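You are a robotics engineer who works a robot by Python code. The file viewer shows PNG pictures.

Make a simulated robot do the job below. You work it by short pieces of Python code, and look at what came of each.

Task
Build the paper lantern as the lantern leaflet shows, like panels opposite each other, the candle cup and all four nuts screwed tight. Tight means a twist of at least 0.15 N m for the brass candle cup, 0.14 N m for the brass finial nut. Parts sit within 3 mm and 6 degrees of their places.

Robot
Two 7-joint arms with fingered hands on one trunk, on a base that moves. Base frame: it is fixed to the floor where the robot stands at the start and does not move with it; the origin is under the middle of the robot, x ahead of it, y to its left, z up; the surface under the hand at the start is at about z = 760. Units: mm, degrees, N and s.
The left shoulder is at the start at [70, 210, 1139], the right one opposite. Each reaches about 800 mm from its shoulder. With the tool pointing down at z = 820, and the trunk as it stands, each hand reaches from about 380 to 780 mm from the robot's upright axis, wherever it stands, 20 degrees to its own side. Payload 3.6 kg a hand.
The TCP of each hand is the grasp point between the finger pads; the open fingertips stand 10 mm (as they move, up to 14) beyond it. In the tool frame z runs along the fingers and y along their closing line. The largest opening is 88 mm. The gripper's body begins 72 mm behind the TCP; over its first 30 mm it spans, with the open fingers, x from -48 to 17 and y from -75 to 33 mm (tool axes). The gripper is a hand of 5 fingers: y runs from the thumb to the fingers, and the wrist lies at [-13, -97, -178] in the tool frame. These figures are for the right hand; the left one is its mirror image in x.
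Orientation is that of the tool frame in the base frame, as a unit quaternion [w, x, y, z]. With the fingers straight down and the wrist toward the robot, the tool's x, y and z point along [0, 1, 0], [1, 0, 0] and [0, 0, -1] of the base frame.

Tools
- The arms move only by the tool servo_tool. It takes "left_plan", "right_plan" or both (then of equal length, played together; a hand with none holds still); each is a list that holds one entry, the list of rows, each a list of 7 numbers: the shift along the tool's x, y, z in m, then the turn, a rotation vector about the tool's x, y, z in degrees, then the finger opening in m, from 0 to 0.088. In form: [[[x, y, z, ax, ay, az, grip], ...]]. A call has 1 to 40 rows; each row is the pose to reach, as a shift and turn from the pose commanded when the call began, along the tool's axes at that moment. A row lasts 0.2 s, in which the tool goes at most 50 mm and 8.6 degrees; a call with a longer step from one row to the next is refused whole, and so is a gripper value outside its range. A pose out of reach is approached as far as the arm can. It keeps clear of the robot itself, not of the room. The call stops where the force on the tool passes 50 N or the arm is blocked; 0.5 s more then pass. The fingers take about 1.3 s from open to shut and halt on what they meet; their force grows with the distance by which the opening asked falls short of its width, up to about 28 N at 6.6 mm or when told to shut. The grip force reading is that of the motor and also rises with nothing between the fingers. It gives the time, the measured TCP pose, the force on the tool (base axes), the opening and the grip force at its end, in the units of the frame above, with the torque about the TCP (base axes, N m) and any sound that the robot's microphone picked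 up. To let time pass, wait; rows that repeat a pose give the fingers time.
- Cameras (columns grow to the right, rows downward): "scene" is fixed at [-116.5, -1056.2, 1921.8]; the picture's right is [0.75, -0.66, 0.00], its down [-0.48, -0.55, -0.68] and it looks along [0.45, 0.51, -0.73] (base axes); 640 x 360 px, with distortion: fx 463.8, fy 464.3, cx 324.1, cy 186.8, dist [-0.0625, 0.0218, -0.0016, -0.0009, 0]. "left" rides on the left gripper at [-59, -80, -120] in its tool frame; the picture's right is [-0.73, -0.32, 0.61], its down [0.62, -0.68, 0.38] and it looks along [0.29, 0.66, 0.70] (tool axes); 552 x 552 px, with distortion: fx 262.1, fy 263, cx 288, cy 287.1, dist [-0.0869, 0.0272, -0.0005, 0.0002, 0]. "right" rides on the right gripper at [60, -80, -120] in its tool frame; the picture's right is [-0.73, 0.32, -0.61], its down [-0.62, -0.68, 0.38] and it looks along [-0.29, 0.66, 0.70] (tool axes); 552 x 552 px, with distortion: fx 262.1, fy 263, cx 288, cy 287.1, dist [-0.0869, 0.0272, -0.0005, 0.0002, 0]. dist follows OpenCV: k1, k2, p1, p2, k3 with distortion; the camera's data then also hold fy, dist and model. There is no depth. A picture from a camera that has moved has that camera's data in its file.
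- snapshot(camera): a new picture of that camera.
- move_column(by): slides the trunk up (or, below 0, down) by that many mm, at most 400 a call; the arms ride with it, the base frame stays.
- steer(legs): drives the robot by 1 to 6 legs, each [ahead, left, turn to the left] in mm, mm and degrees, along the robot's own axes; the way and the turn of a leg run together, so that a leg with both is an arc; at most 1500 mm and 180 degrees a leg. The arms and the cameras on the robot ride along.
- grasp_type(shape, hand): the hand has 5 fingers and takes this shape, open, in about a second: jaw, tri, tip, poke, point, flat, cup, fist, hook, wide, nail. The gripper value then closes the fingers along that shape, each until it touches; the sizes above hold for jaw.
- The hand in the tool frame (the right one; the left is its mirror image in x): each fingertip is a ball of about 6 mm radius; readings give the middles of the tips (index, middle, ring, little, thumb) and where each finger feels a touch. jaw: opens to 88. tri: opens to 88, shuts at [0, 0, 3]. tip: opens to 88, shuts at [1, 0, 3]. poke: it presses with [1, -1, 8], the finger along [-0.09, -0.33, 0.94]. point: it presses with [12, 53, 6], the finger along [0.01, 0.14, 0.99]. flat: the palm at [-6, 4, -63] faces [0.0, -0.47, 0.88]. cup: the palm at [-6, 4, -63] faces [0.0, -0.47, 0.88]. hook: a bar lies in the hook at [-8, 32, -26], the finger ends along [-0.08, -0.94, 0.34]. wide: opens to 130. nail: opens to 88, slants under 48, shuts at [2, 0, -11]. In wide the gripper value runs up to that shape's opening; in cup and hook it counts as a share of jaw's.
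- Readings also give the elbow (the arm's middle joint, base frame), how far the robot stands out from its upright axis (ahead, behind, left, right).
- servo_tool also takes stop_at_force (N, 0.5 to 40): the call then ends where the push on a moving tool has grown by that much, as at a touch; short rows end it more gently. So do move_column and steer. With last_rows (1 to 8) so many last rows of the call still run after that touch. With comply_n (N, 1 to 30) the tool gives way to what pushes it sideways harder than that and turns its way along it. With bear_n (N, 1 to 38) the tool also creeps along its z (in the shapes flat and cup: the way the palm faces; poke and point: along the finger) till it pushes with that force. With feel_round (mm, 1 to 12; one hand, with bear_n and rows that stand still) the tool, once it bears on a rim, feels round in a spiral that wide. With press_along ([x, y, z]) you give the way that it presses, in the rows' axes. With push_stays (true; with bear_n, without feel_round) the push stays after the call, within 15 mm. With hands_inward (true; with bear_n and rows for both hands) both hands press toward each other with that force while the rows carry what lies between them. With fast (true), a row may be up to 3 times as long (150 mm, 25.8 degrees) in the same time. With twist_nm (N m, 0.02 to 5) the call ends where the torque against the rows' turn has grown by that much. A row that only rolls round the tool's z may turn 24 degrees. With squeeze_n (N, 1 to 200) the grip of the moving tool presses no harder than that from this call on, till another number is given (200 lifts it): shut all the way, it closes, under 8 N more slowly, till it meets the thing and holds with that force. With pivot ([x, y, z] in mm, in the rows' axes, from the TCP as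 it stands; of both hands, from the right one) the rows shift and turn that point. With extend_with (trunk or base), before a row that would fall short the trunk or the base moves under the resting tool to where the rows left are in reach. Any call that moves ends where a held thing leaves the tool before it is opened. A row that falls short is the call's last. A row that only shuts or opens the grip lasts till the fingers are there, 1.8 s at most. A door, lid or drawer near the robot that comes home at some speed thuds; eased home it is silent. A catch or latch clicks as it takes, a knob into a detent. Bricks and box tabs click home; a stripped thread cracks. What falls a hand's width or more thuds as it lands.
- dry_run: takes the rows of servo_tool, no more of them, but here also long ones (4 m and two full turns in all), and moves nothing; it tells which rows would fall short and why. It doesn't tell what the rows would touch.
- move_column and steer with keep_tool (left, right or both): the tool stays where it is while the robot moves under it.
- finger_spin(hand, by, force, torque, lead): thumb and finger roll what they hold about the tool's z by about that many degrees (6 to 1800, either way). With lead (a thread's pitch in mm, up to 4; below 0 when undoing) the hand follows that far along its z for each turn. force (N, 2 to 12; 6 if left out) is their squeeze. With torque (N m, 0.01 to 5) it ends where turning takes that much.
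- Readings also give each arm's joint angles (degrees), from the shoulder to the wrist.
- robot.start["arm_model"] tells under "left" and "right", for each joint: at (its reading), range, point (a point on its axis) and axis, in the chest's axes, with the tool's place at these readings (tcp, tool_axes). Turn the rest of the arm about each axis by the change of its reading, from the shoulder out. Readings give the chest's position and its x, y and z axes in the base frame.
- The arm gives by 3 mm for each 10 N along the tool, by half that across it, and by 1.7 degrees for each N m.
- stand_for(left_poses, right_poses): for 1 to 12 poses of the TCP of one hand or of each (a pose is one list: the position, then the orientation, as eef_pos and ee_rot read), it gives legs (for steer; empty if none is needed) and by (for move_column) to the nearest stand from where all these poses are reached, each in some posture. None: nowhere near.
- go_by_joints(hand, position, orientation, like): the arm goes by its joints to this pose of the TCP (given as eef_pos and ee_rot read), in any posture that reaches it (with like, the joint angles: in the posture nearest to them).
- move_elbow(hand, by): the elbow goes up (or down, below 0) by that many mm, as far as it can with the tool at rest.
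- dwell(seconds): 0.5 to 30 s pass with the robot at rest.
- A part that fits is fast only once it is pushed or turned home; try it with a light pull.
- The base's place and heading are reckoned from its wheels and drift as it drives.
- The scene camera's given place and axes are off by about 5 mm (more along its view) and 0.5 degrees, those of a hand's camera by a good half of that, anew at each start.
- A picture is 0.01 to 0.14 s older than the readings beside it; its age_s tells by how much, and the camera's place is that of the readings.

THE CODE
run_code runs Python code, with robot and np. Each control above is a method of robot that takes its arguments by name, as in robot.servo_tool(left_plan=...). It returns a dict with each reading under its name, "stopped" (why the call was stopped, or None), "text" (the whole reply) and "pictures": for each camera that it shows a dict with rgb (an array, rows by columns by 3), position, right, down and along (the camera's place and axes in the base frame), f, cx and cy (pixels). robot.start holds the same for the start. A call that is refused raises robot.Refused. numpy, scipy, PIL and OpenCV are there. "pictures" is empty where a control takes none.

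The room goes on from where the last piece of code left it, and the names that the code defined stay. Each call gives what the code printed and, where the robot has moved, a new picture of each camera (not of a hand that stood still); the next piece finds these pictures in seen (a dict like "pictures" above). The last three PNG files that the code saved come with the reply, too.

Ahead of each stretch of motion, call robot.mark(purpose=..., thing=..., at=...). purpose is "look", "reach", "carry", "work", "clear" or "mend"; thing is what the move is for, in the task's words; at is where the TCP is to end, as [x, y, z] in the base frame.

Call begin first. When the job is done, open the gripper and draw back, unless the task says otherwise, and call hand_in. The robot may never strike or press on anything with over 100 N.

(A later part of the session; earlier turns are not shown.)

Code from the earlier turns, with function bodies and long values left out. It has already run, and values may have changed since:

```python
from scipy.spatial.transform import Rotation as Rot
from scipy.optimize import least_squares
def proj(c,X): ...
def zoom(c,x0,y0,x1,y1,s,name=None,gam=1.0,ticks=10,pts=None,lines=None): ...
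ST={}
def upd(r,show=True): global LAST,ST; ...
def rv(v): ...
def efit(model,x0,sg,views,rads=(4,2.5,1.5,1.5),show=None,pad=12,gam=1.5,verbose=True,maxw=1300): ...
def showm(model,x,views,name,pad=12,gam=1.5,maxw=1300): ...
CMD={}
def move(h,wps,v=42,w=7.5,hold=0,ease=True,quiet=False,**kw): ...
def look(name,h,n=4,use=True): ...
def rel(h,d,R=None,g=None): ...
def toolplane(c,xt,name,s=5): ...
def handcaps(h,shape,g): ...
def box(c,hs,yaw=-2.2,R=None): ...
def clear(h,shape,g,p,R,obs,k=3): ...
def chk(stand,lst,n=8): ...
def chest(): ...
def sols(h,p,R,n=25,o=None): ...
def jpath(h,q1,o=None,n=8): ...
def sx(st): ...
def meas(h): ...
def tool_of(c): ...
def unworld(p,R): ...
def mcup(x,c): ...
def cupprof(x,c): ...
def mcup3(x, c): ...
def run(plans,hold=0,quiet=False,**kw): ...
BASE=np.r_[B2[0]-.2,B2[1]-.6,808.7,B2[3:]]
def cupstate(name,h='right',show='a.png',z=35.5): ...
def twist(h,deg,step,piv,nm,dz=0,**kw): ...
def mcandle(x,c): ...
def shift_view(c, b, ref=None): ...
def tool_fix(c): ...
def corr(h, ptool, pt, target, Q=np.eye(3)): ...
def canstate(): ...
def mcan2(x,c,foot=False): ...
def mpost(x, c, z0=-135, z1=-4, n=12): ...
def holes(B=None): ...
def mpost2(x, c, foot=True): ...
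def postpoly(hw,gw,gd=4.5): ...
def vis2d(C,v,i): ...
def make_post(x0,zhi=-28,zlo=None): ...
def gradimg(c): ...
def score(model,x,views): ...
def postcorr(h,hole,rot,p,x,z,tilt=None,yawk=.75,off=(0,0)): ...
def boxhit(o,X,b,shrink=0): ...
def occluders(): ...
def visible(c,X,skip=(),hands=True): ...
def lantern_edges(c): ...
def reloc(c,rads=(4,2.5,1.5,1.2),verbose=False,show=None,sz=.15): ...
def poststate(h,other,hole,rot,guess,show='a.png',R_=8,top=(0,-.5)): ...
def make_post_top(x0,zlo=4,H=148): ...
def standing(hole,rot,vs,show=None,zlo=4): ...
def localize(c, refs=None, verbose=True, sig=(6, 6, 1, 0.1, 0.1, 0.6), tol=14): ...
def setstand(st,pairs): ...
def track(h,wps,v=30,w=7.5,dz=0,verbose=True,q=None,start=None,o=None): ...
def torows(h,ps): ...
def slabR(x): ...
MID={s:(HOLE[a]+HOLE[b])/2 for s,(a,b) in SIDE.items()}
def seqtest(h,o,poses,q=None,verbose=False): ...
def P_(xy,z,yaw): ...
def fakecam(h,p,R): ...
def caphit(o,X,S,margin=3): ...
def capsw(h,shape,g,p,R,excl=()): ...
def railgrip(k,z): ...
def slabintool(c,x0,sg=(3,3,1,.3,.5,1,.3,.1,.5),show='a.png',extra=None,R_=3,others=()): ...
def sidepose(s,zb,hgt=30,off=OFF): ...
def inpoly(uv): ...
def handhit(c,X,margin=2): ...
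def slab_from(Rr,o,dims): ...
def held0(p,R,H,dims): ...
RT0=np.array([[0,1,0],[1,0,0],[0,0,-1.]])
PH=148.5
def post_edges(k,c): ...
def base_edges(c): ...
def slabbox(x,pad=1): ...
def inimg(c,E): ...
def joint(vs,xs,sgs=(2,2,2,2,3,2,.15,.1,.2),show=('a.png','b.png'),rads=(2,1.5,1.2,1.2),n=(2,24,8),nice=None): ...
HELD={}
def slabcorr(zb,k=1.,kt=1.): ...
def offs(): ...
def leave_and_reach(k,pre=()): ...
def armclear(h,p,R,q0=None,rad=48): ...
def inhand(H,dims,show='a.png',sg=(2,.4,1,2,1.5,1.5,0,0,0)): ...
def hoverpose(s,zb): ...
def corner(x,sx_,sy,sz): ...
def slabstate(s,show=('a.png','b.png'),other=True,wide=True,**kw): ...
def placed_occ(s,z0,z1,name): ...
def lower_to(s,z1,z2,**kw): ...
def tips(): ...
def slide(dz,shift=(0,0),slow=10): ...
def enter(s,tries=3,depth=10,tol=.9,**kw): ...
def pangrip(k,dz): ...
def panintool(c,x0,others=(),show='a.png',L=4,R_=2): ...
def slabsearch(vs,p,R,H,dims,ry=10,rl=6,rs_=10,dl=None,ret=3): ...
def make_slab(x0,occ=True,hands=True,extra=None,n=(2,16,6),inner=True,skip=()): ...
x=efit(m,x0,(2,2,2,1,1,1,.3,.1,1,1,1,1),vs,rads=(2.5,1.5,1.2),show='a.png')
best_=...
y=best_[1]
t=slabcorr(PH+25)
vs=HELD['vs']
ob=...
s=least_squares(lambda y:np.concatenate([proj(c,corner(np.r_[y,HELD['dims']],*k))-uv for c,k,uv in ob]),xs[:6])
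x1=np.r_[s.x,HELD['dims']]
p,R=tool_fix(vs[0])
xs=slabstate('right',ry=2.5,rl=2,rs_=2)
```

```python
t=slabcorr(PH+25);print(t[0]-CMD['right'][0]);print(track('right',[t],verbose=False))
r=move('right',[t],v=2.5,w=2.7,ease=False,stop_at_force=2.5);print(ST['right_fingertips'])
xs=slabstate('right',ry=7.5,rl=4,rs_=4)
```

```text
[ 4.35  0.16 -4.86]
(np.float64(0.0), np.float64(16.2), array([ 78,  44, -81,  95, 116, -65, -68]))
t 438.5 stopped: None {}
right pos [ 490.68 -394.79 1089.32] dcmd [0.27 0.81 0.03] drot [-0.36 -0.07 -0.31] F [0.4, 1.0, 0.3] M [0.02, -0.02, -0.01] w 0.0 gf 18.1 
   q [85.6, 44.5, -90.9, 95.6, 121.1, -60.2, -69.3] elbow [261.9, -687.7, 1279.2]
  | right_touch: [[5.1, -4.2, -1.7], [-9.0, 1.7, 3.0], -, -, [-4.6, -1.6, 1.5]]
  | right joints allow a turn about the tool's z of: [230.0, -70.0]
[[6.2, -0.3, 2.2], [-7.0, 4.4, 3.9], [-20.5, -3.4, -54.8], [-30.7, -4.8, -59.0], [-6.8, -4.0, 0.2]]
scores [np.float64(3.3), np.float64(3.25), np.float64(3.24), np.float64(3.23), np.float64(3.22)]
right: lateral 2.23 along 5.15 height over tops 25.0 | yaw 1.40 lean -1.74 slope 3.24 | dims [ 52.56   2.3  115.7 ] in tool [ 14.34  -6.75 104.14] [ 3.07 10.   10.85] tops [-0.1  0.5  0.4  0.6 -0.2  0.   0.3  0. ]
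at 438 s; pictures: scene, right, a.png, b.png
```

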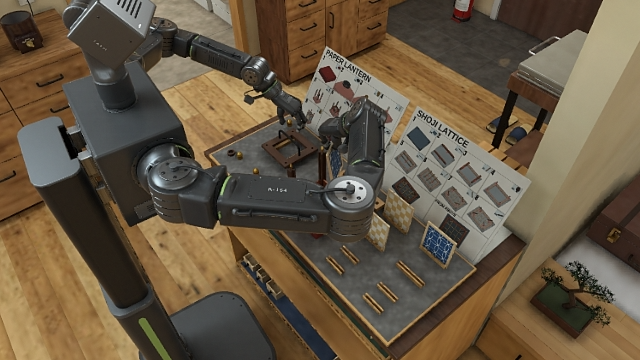

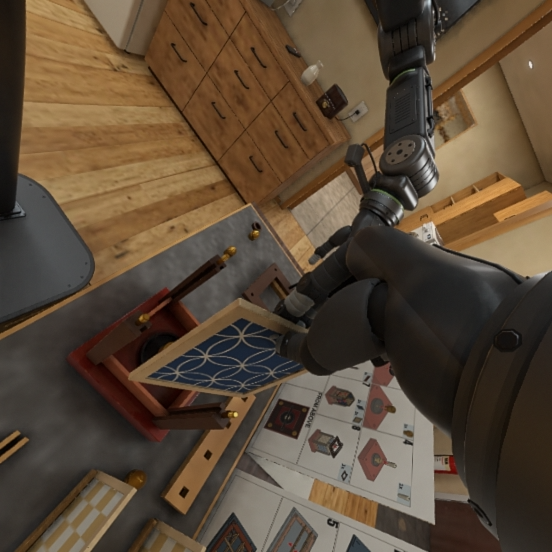

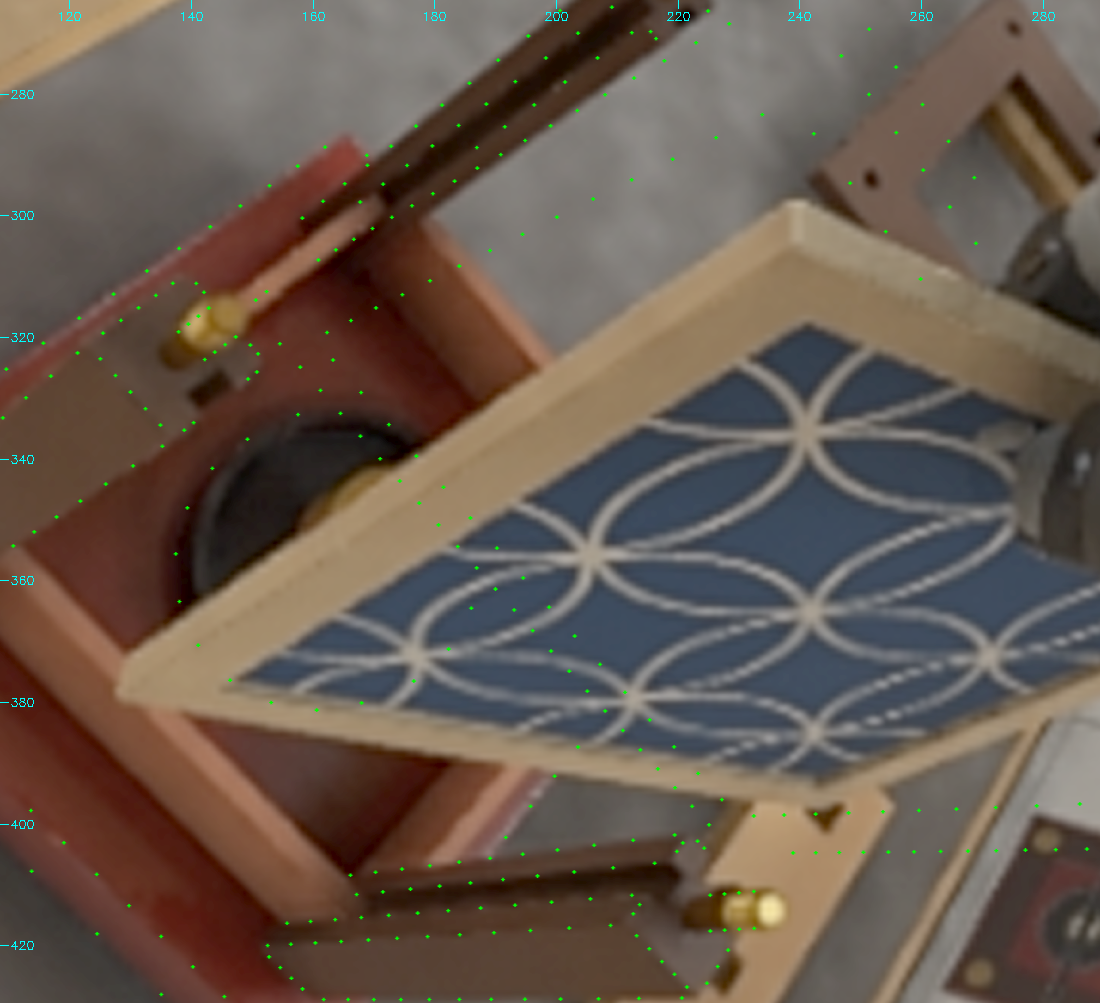

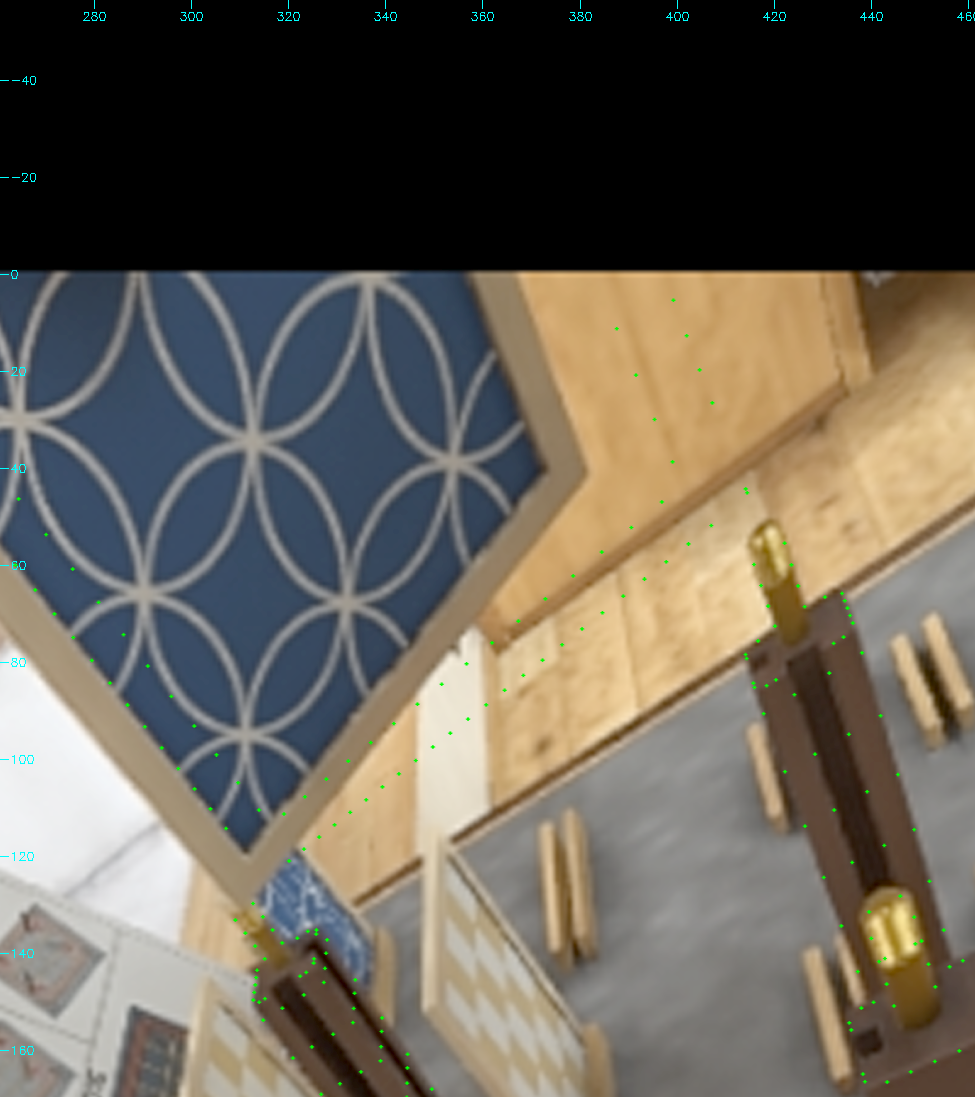

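```python
print(LAST['text'][:200],[k for k in LAST if 'sound' in k or 'mic' in k or 'hear' in k])
robot.mark(purpose='mend',thing='blue panel',at=list(map(float,CMD['right'][0])))
r=run({'right':[rel('right',[0,0,2*i],g=0) for i in range(1,4)]},squeeze_n=5);print(ST['right_fingertips'])
cR=look('tmpr','right',use=False);zoom(cR,110,230,380,440,4.5,'a.png',1.5,20)
```

```text
time_s: 438.5
left_eef_pos: [537.2, -164.5, 988.6]
left_ee_rot: [0.039, 0.97, 0.24, 0.013]
left_wrist_force: [-0.4, -0.1, 0.2]
left_moment: [0.02, 0.01, 0.01]
left_width: 33.4
left_gripper_force: 0.0
 []
t 439.7 stopped: None {}
right pos [ 487.88 -395.8  1095.82] dcmd [-2.52 -0.19  0.53] drot [-0.25  0.05 -0.29] F [-0.2, -0.3, -0.1] M [-0.02, -0.02, 0.05] w 0.0 gf 5.6 
   q [86.1, 44.6, -90.5, 96.0, 121.2, -60.6, -68.6] elbow [259.3, -685.6, 1283.5]
  | right_touch: [[6.8, -1.9, 1.8], [-7.1, -0.5, 1.9], -, -, [-0.7, -2.1, 1.3]]
  | right joints allow a turn about the tool's z of: [230.0, -70.0]
[[6.9, 2.8, 4.2], [-6.0, 4.2, 3.4], [-20.5, -3.4, -54.8], [-31.6, -3.8, -59.0], [-1.5, -6.7, 2.3]]
at 440 s; pictures: scene, right, a.png
```

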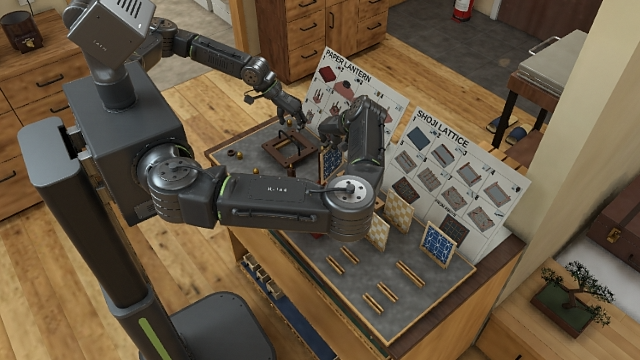

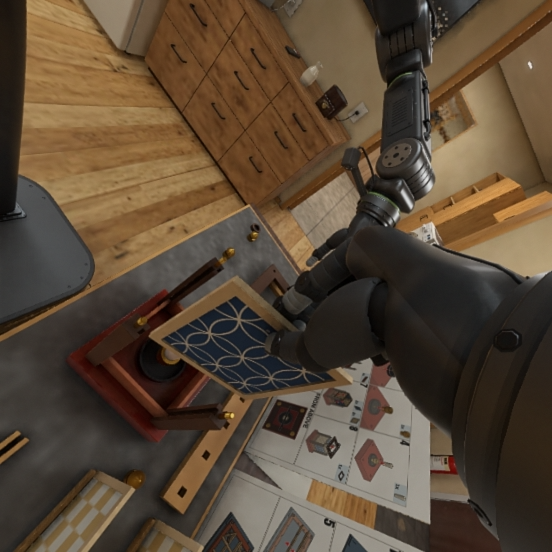

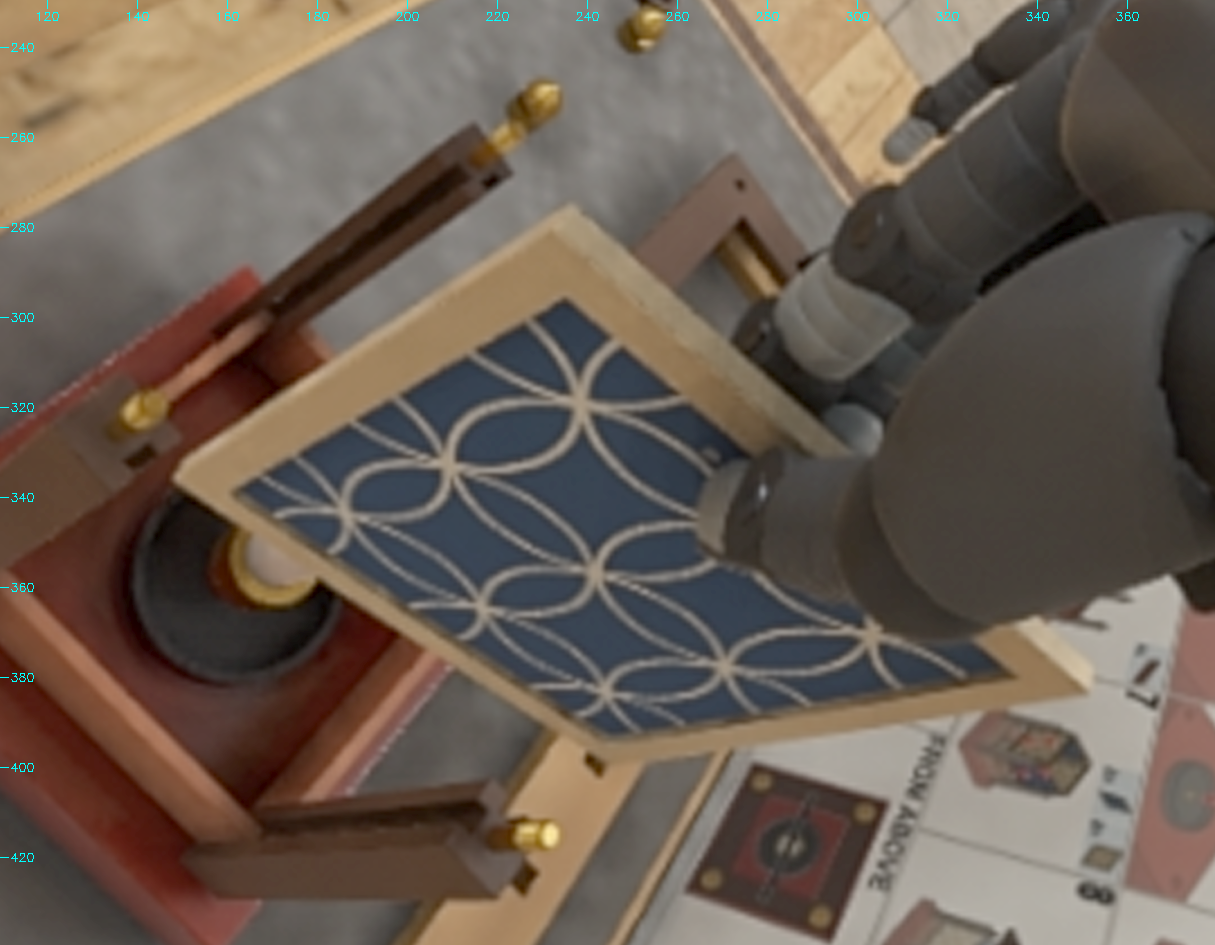

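```python
def hfromcorners(c,pts,H0,dims):
    p,R=tool_of(c);x0=held0(p,R,H0,dims)
    def f(y):
        x=np.r_[y,dims];pv=slabR(x).T@(p+R@[0,-1.3,3]-y[:3])
        return np.r_[np.concatenate([proj(c,corner(x,*k))-uv for k,uv in pts]),pv[0]*2]
    s=least_squares(f,x0[:6]);x=np.r_[s.x,dims];print(s.fun.round(1));return (R.T@(x[:3]-p),R.T@slabR(x))
HELD['H']=hfromcorners(cR,[((-1,1,0),(148,335.5)),((-1,-1,0),(243.5,400)),((-1,1,1),(233,280)),((-1,-1,1),(351,384))],(np.array([4,-6,106.]),rv([3,5,-3])@RT0),HELD['dims'])
xs=slabstate('right',ry=4,rl=3,rs_=3)
```

```text
[-1.  -0.2  0.7 -0.1 -0.3  0.1  0.4  0.8 -0.8]
scores [np.float64(6.03), np.float64(6.03), np.float64(6.02), np.float64(6.01), np.float64(5.54)]
right: lateral 2.73 along -4.24 height over tops 31.8 | yaw 14.41 lean -0.33 slope -0.31 | dims [ 52.39   2.12 115.67] in tool [  4.77  -8.44 104.31] [ 4.15  7.01 -2.4 ] tops [-0.1  0.4  0.2  0.2 -0.1 -0.   0.4 -0.1]
at 440 s; pictures: a.png, b.png
```

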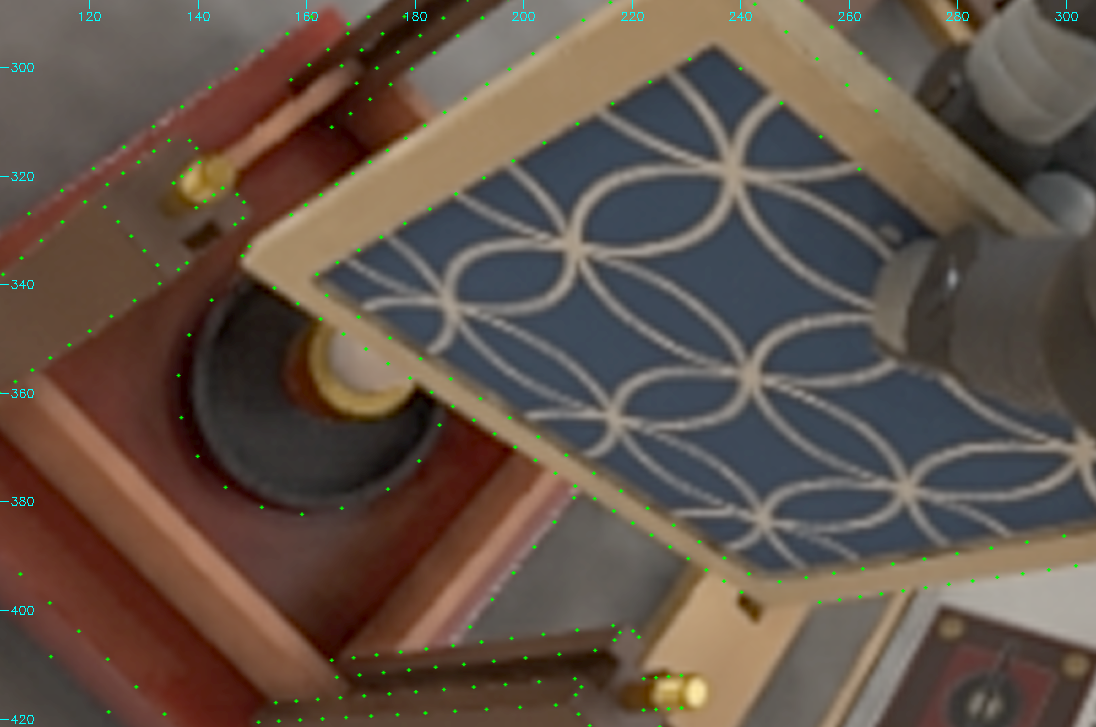

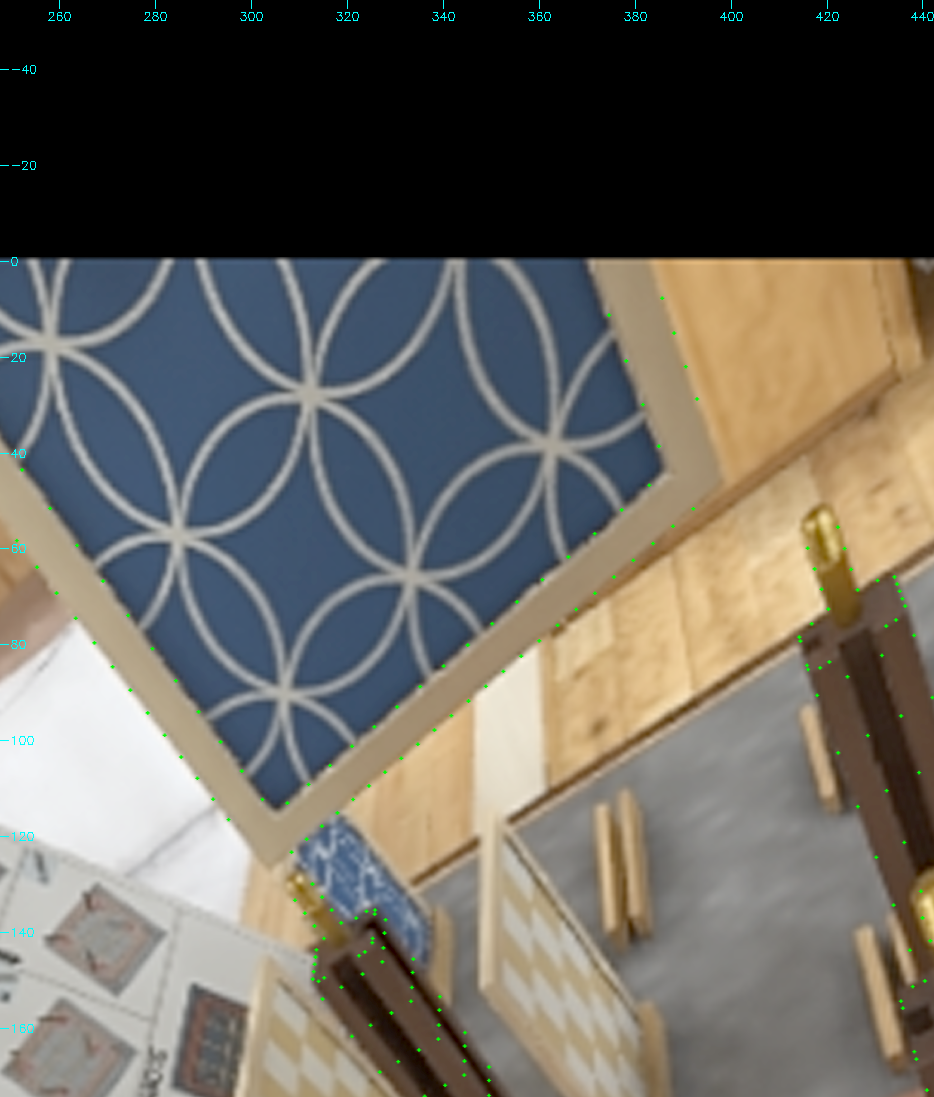

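```python
robot.mark(purpose='carry',thing='blue panel',at=list(map(float,MID['right']+[-5,0,137])))
t=slabcorr(PH+24)
r=move('right',[t],v=2.5,w=2.7,ease=False,stop_at_force=2.5);print(ST['right_fingertips'])
xs=slabstate('right',ry=7.5,rl=4,rs_=5)
```

```text
t 441.5 stopped: None {}
right pos [ 485.98 -394.7  1086.72] dcmd [-0.6   0.89 -0.85] drot [-0.13  0.02  0.09] F [-0.3, 0.3, -1.3] M [-0.02, -0.02, -0.02] w 0.0 gf 4.8 
   q [87.0, 48.4, -93.6, 103.8, 112.1, -49.7, -50.7] elbow [246.3, -702.6, 1284.9]
  | right_touch: [[6.3, -1.4, 2.0], [-8.0, -0.6, 3.5], -, -, [-0.6, -1.4, 2.2]]
  | right joints allow a turn about the tool's z of: [210.0, -100.0]
[[6.5, 3.0, 2.7], [-8.1, 4.3, 3.1], [-20.9, -3.7, -53.7], [-31.6, -5.3, -57.6], [-1.5, -6.7, 2.3]]
scores [np.float64(6.1), np.float64(6.1), np.float64(5.97), np.float64(5.37), np.float64(5.11)]
right: lateral 0.54 along 5.32 height over tops 23.1 | yaw 0.15 lean 0.72 slope 2.94 | dims [ 52.3    2.16 115.66] in tool [ 10.4   -9.96 103.85] [ 4.93 10.07 -2.35] tops [-0.1  0.5  0.3 -0.1 -0.1  0.1  0.3  0.1]
at 441 s; pictures: scene, right, a.png, b.png
```

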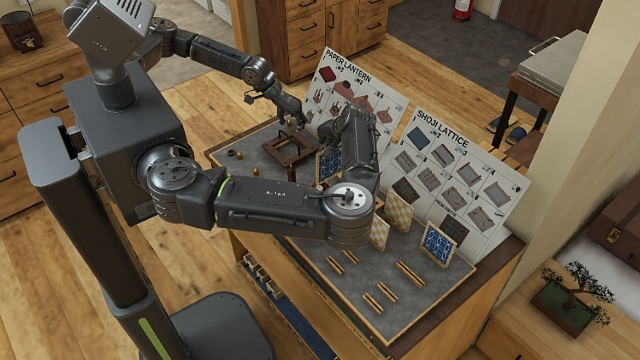

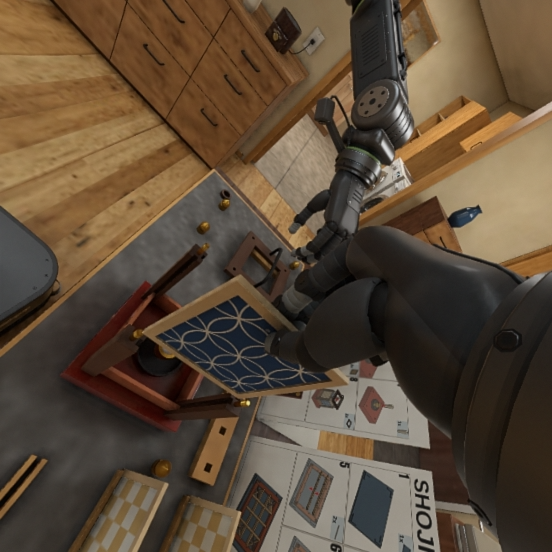

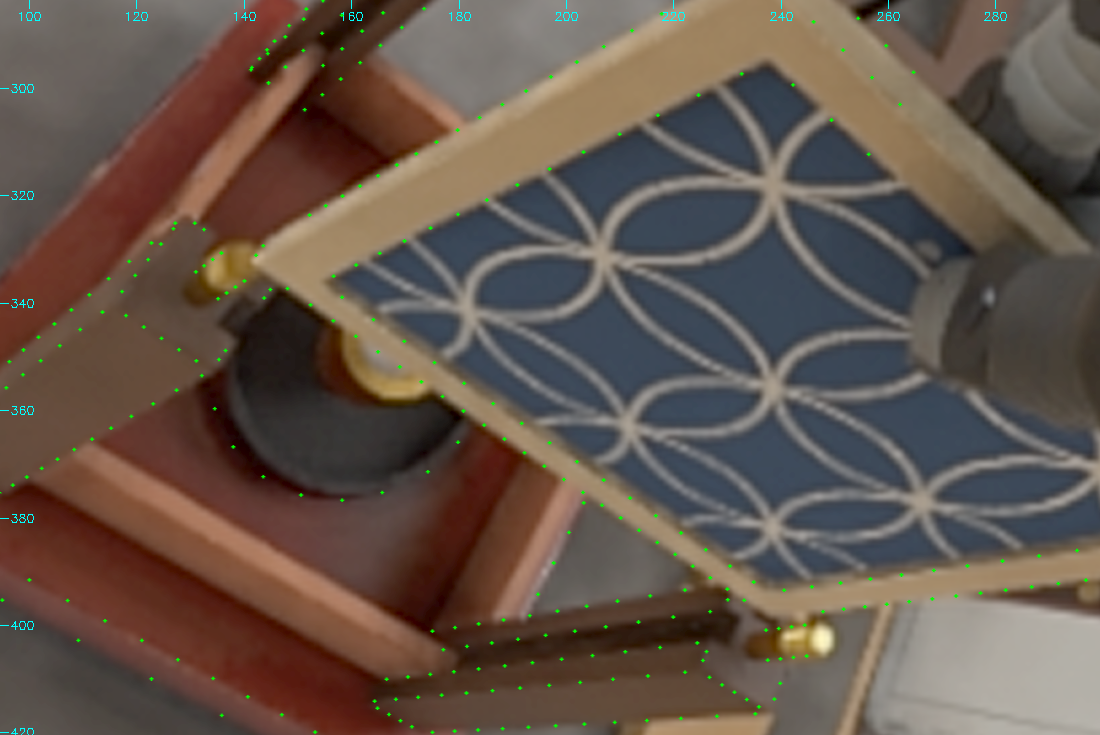

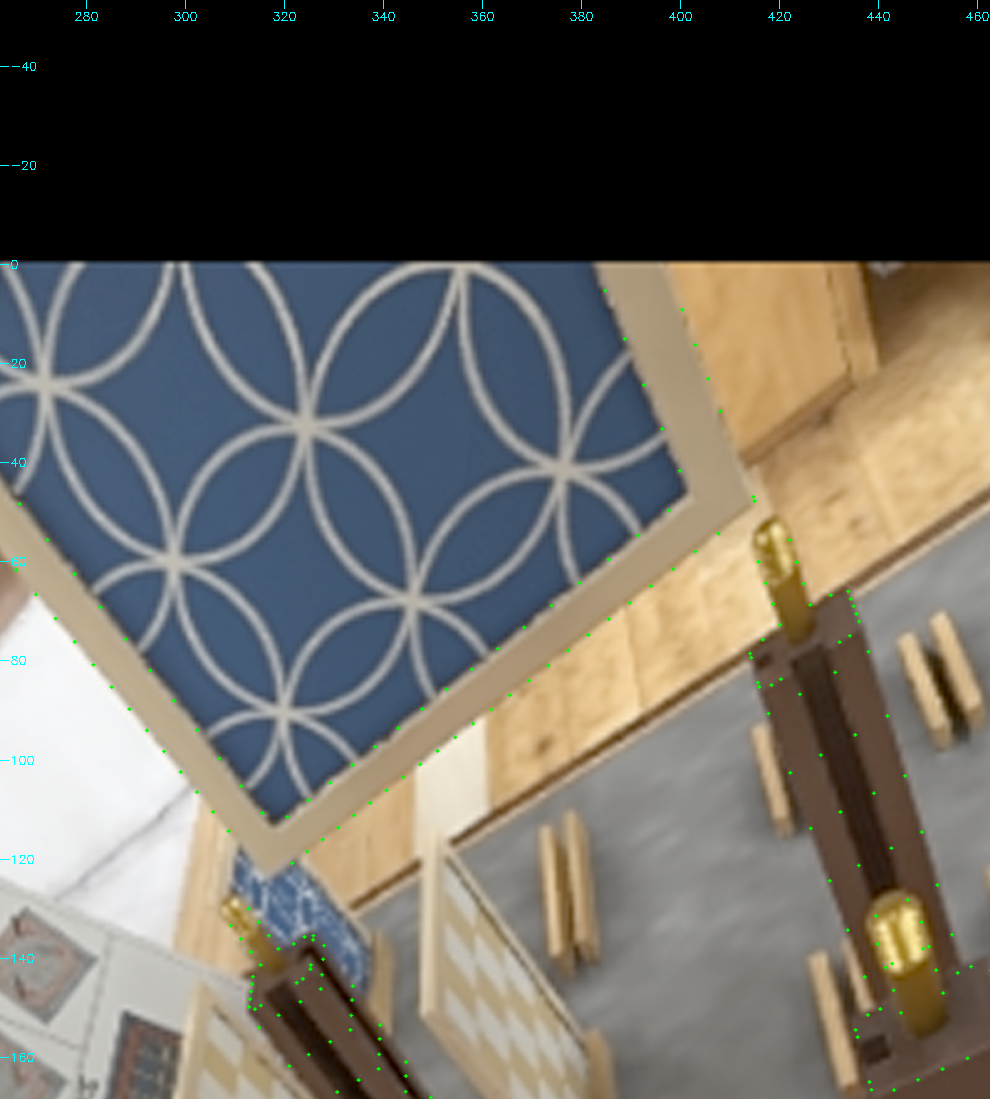

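```python
def slabpose(zb,slope=0,along=0,lat=0,creep=0,k=1.,kt=1.):
    # tool pose that puts the slab at the given place, if it turns by 'creep' degrees about the pinch meanwhile
    xs=HELD['x'];Rg=HELD['Rg'];p=HELD['p'];Rr=slabR(xs);Rt=meas('right')[1];pv=p+Rt@[0,-1,3];Qc=rv(Rr[:,0]*creep)
    b=pv+Qc@(xs[:3]-pv);Rr=Qc@Rr;v=Rot.from_matrix(rv(Rg[:,0]*slope)@Rg@Rr.T).as_rotvec(degrees=True);Q=rv(v*[kt,kt,k])
    return corr('right',p,b,np.r_[HELD['mid'][:2],BASE[2]+zb]+Rg@[lat,along,0],Q)
zs=[24,23.5,19.5,15.5,11.5,7.5,4.2];ps=[]
for i,z in enumerate(zs):
    t=slabpose(PH+z,slope=[1,-1,-1.3,-1.6,-1.9,-2.2,-2.5][i],along=[2,0,-.2,-.4,-.6,-.8,-1][i],creep=.3*(i+1));ps.append((t[0],t[1],0))
print([np.round(a[0]-CMD['right'][0],1).tolist() for a in ps])
r=run({'right':ps},stop_at_force=2.5);print(ST['right_fingertips'])
xs=slabstate('right',ry=5,rl=3,rs_=6)
```

```text
[[-0.3, -1.8, 0.7], [-2.0, -1.8, -0.0], [-2.3, -1.7, -4.1], [-2.7, -1.7, -8.2], [-3.1, -1.7, -12.2], [-3.4, -1.7, -16.3], [-3.8, -1.7, -19.7]]
t 443.6 stopped: None {}
right pos [ 482.09 -397.71 1066.32] dcmd [-0.72 -0.43 -1.6 ] drot [-0.13 -0.04 -0.04] F [0.2, 0.8, -0.3] M [0.0, 0.04, 0.02] w 0.0 gf 4.6 
   q [84.0, 52.1, -94.8, 109.6, 103.5, -41.1, -50.6] elbow [227.4, -710.5, 1276.9]
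  | right_touch: [[6.6, -1.4, 3.2], [-7.8, -1.0, 2.6], -, -, [-0.2, -1.3, 1.6]]
  | right joints allow a turn about the tool's z of: [20.0, -160.0]
[[6.5, 3.0, 2.7], [-8.1, 4.3, 3.1], [-20.9, -3.7, -53.7], [-31.6, -5.3, -57.6], [-1.5, -6.7, 2.3]]
scores [np.float64(5.95), np.float64(5.79), np.float64(5.05), np.float64(5.03), np.float64(4.94)]
right: lateral -1.60 along -3.52 height over tops 3.5 | yaw -0.13 lean 0.22 slope -4.18 | dims [ 52.27   2.17 115.53] in tool [ 11.47 -10.59 103.58] [ 5.26 10.67 -2.37] tops [-0.1  0.6  0.1  0.1 -0.4 -0.1  1.2 -0.2]
at 444 s; pictures: scene, right, a.png, b.png
```

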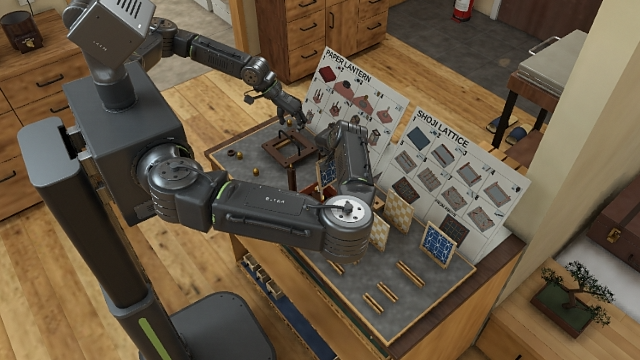

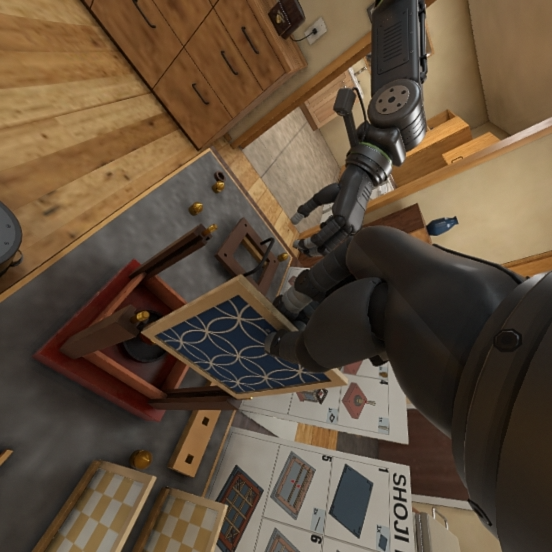

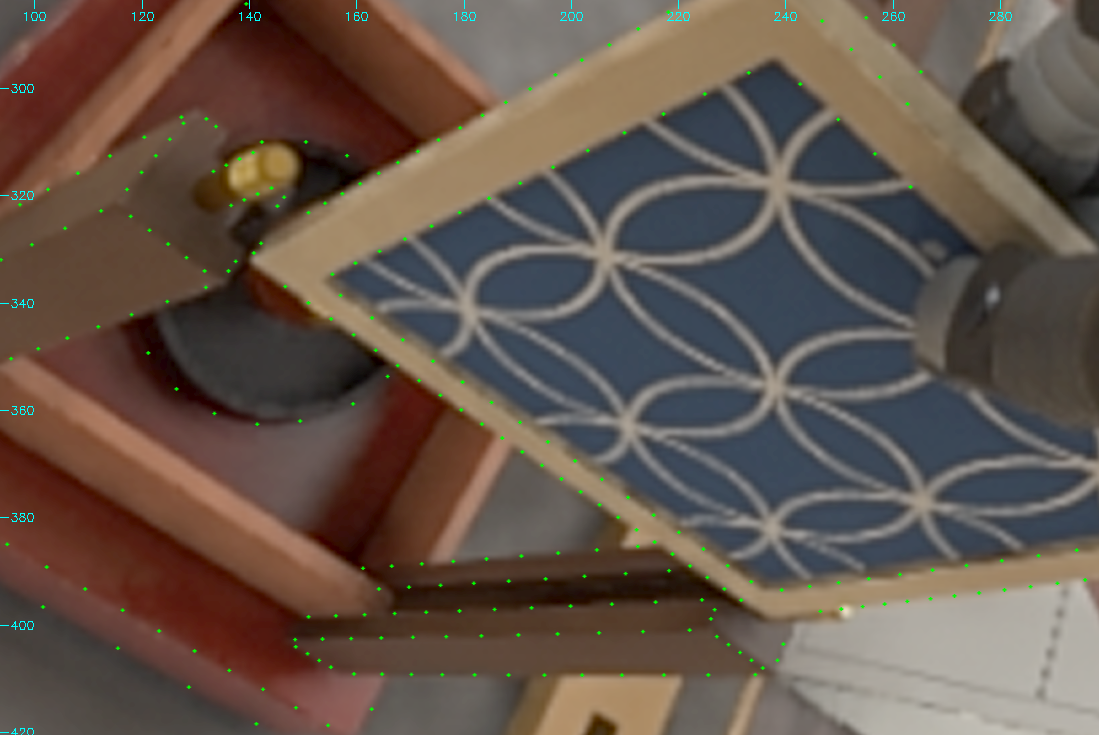

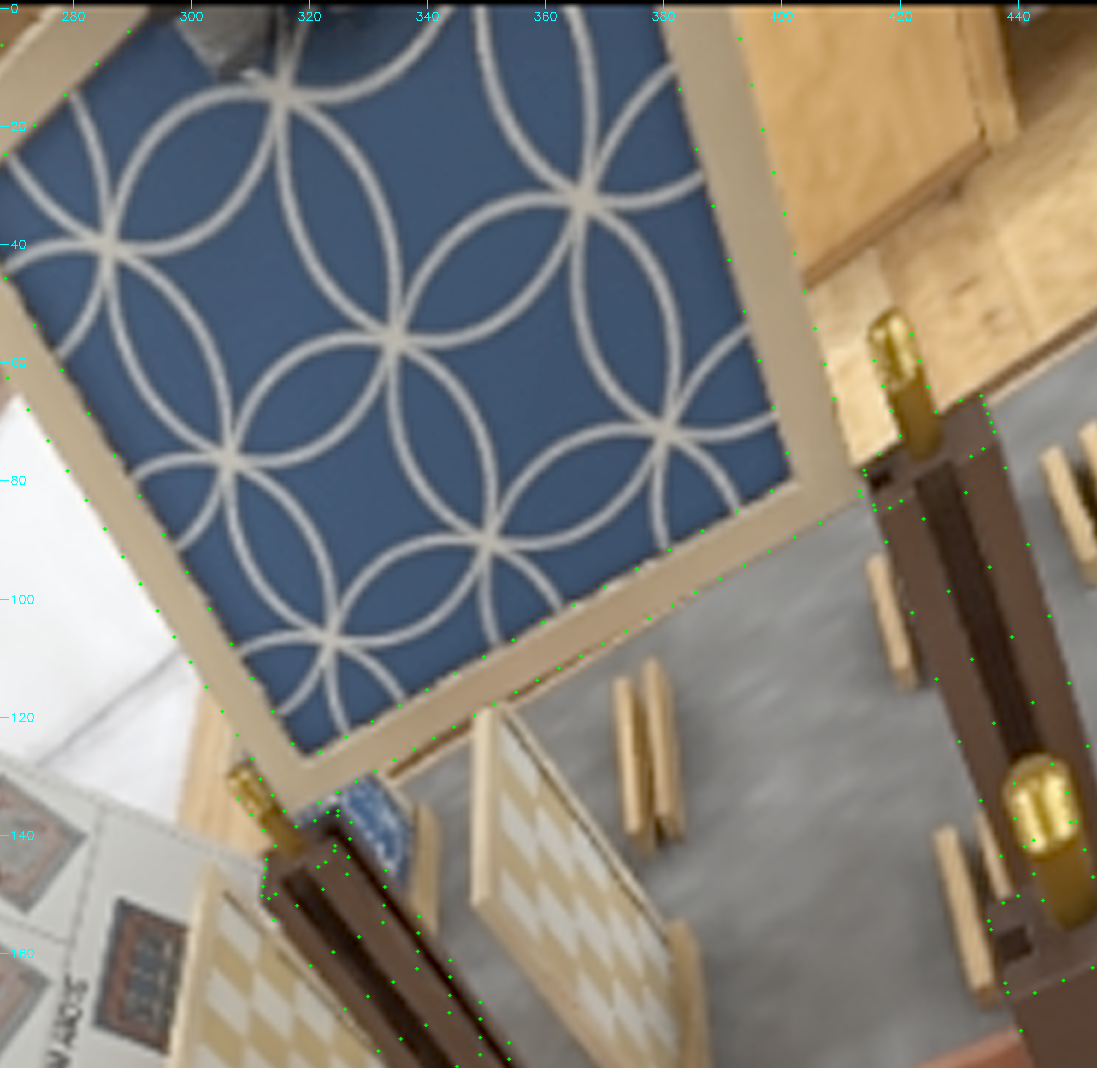

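```python
t1=slabpose(PH+5.2,slope=-2.5,along=-1);t2=slabpose(PH+3.8,slope=-.5,along=0)
r=run({'right':[(t1[0],t1[1],0),((t1[0]+t2[0])/2,slabpose(PH+4.5,slope=-1.5)[1],0),(t2[0],t2[1],0)]},stop_at_force=2.5);print(ST['right_fingertips'])
xs=slabstate('right',ry=5,rl=3,rs_=4)
```

```text
t 444.7 stopped: None {}
right pos [ 485.98 -396.   1068.42] dcmd [-0.02  0.24 -0.61] drot [-0.02 -0.14 -0.2 ] F [-0.7, 0.0, -0.2] M [0.01, 0.0, 0.01] w 0.0 gf 5.2 
   q [86.5, 50.4, -96.0, 106.4, 109.6, -43.8, -52.3] elbow [235.8, -708.3, 1276.2]
  | right_touch: [[7.2, 0.0, 1.6], [-8.5, -1.2, 3.1], -, -, [0.0, -1.5, 1.7]]
  | right joints allow a turn about the tool's z of: [20.0, -140.0]
[[6.6, 4.0, 3.7], [-8.1, 4.3, 3.1], [-20.9, -3.7, -53.7], [-31.6, -5.3, -57.6], [0.2, -7.3, 1.5]]
scores [np.float64(5.91), np.float64(5.91), np.float64(5.9), np.float64(5.9), np.float64(5.1)]
right: lateral 0.88 along -2.03 height over tops 5.7 | yaw -2.35 lean -0.92 slope -1.31 | dims [ 52.33   2.14 115.63] in tool [ 10.27  -9.09 103.8 ] [ 4.58  9.7  -0.21] tops [ 0.   0.5  0.3  0.1 -0.1 -0.   0.2  0.1]
at 445 s; pictures: scene, right, a.png, b.png
```

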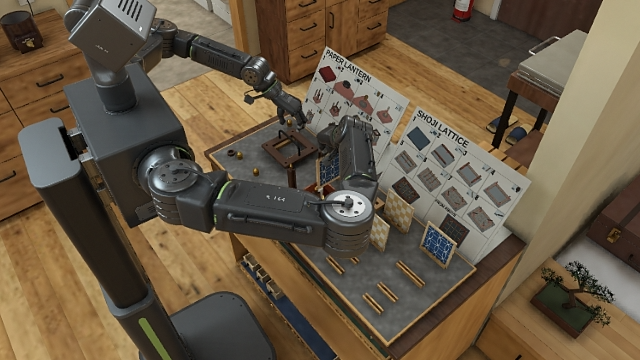

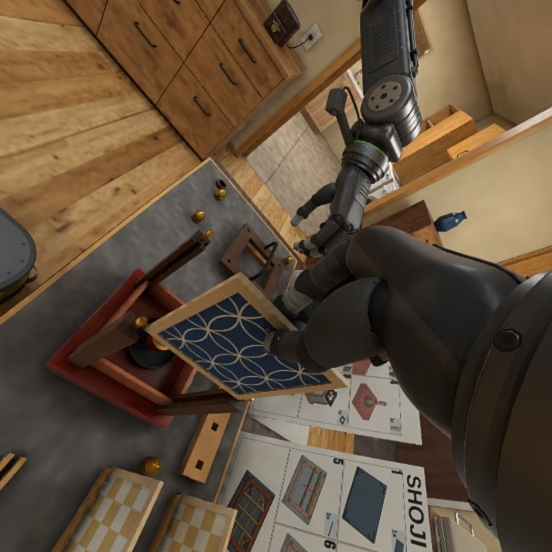

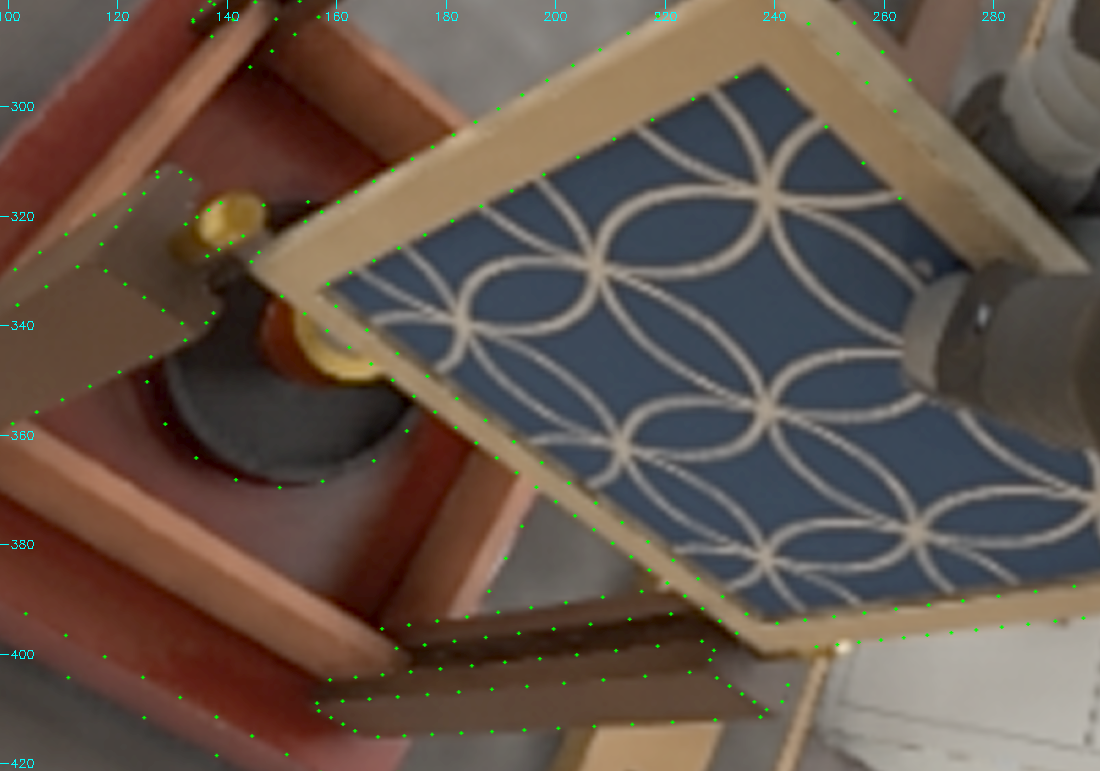

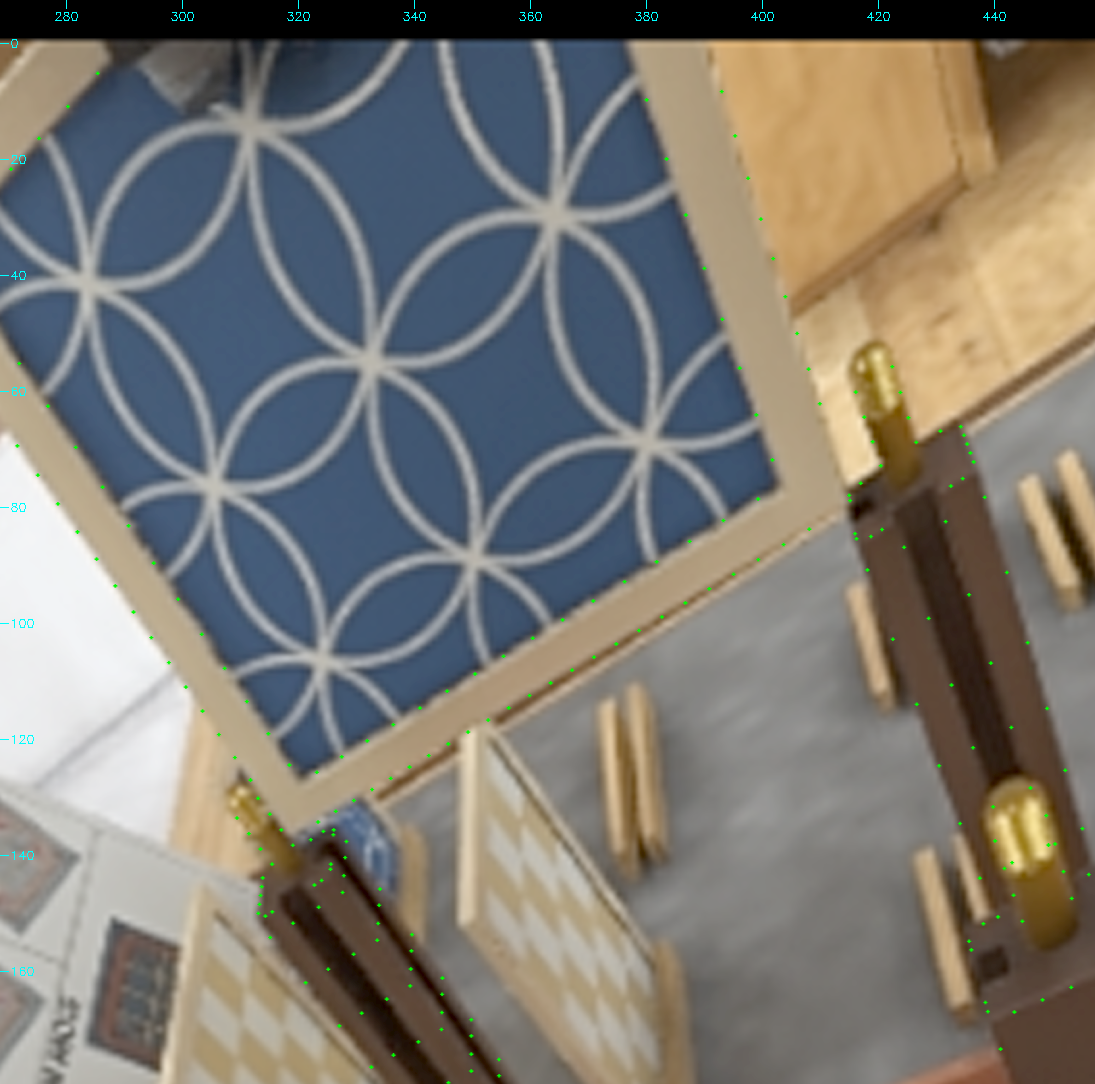

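```python
def attempt(s,depth=6,slope=0,kt=.8,**kw):
    h=HELD['x'][2]-BASE[2]-PH;lo=h-52.4*abs(slabR(HELD['x'])[2,1]);z0=max(min(h,4.),3.)
    t=slabpose(PH+z0,slope=slope,kt=kt);ps=[]
    if lo<1.5: ps.append((CMD['right'][0]+[0,0,2.2-lo],CMD['right'][1],0))
    ps+=[(t[0],t[1],0)]*2+[(t[0]-[0,0,1.4*i],t[1],0) for i in range(1,int((z0+depth)/1.4)+1)]
    r=run({'right':ps},stop_at_force=2);print(tips().tolist())
    slabstate(s,ry=5,rl=3,rs_=4,**kw);return not r['stopped']
ok=attempt('right')
```

```text
t 447.0 stopped: None {}
right pos [ 485.08 -396.3  1057.72] dcmd [-0.83 -0.21 -0.01] drot [0.25 0.05 0.24] F [1.2, 0.1, 2.5] M [0.0, 0.0, 0.02] w 0.0 gf 5.1 
   q [84.6, 49.0, -95.2, 103.7, 111.8, -46.2, -56.8] elbow [244.0, -702.9, 1271.2]
  | right_touch: [[6.5, -1.4, 3.4], [-8.7, 0.0, 2.4], -, -, [-0.5, -2.6, 1.7]]
  | right joints allow a turn about the tool's z of: [20.0, -130.0]
[[6.7, 3.0, 2.1], [-7.6, 4.0, 3.8], [-0.3, -6.4, 1.7]]
scores [np.float64(4.88), np.float64(4.58), np.float64(3.62), np.float64(3.61), np.float64(3.48)]
right: lateral -5.94 along 12.12 height over tops -5.2 | yaw 0.86 lean 2.81 slope 7.76 | dims [ 52.81   2.38 115.59] in tool [ 22.59 -15.49 100.68] [ 7.63 17.59 -0.67] tops [-0.1  0.3 -0.2  0.1  0.   0.1  0.6  0.3]
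at 447 s; pictures: scene, right, a.png, b.png
```

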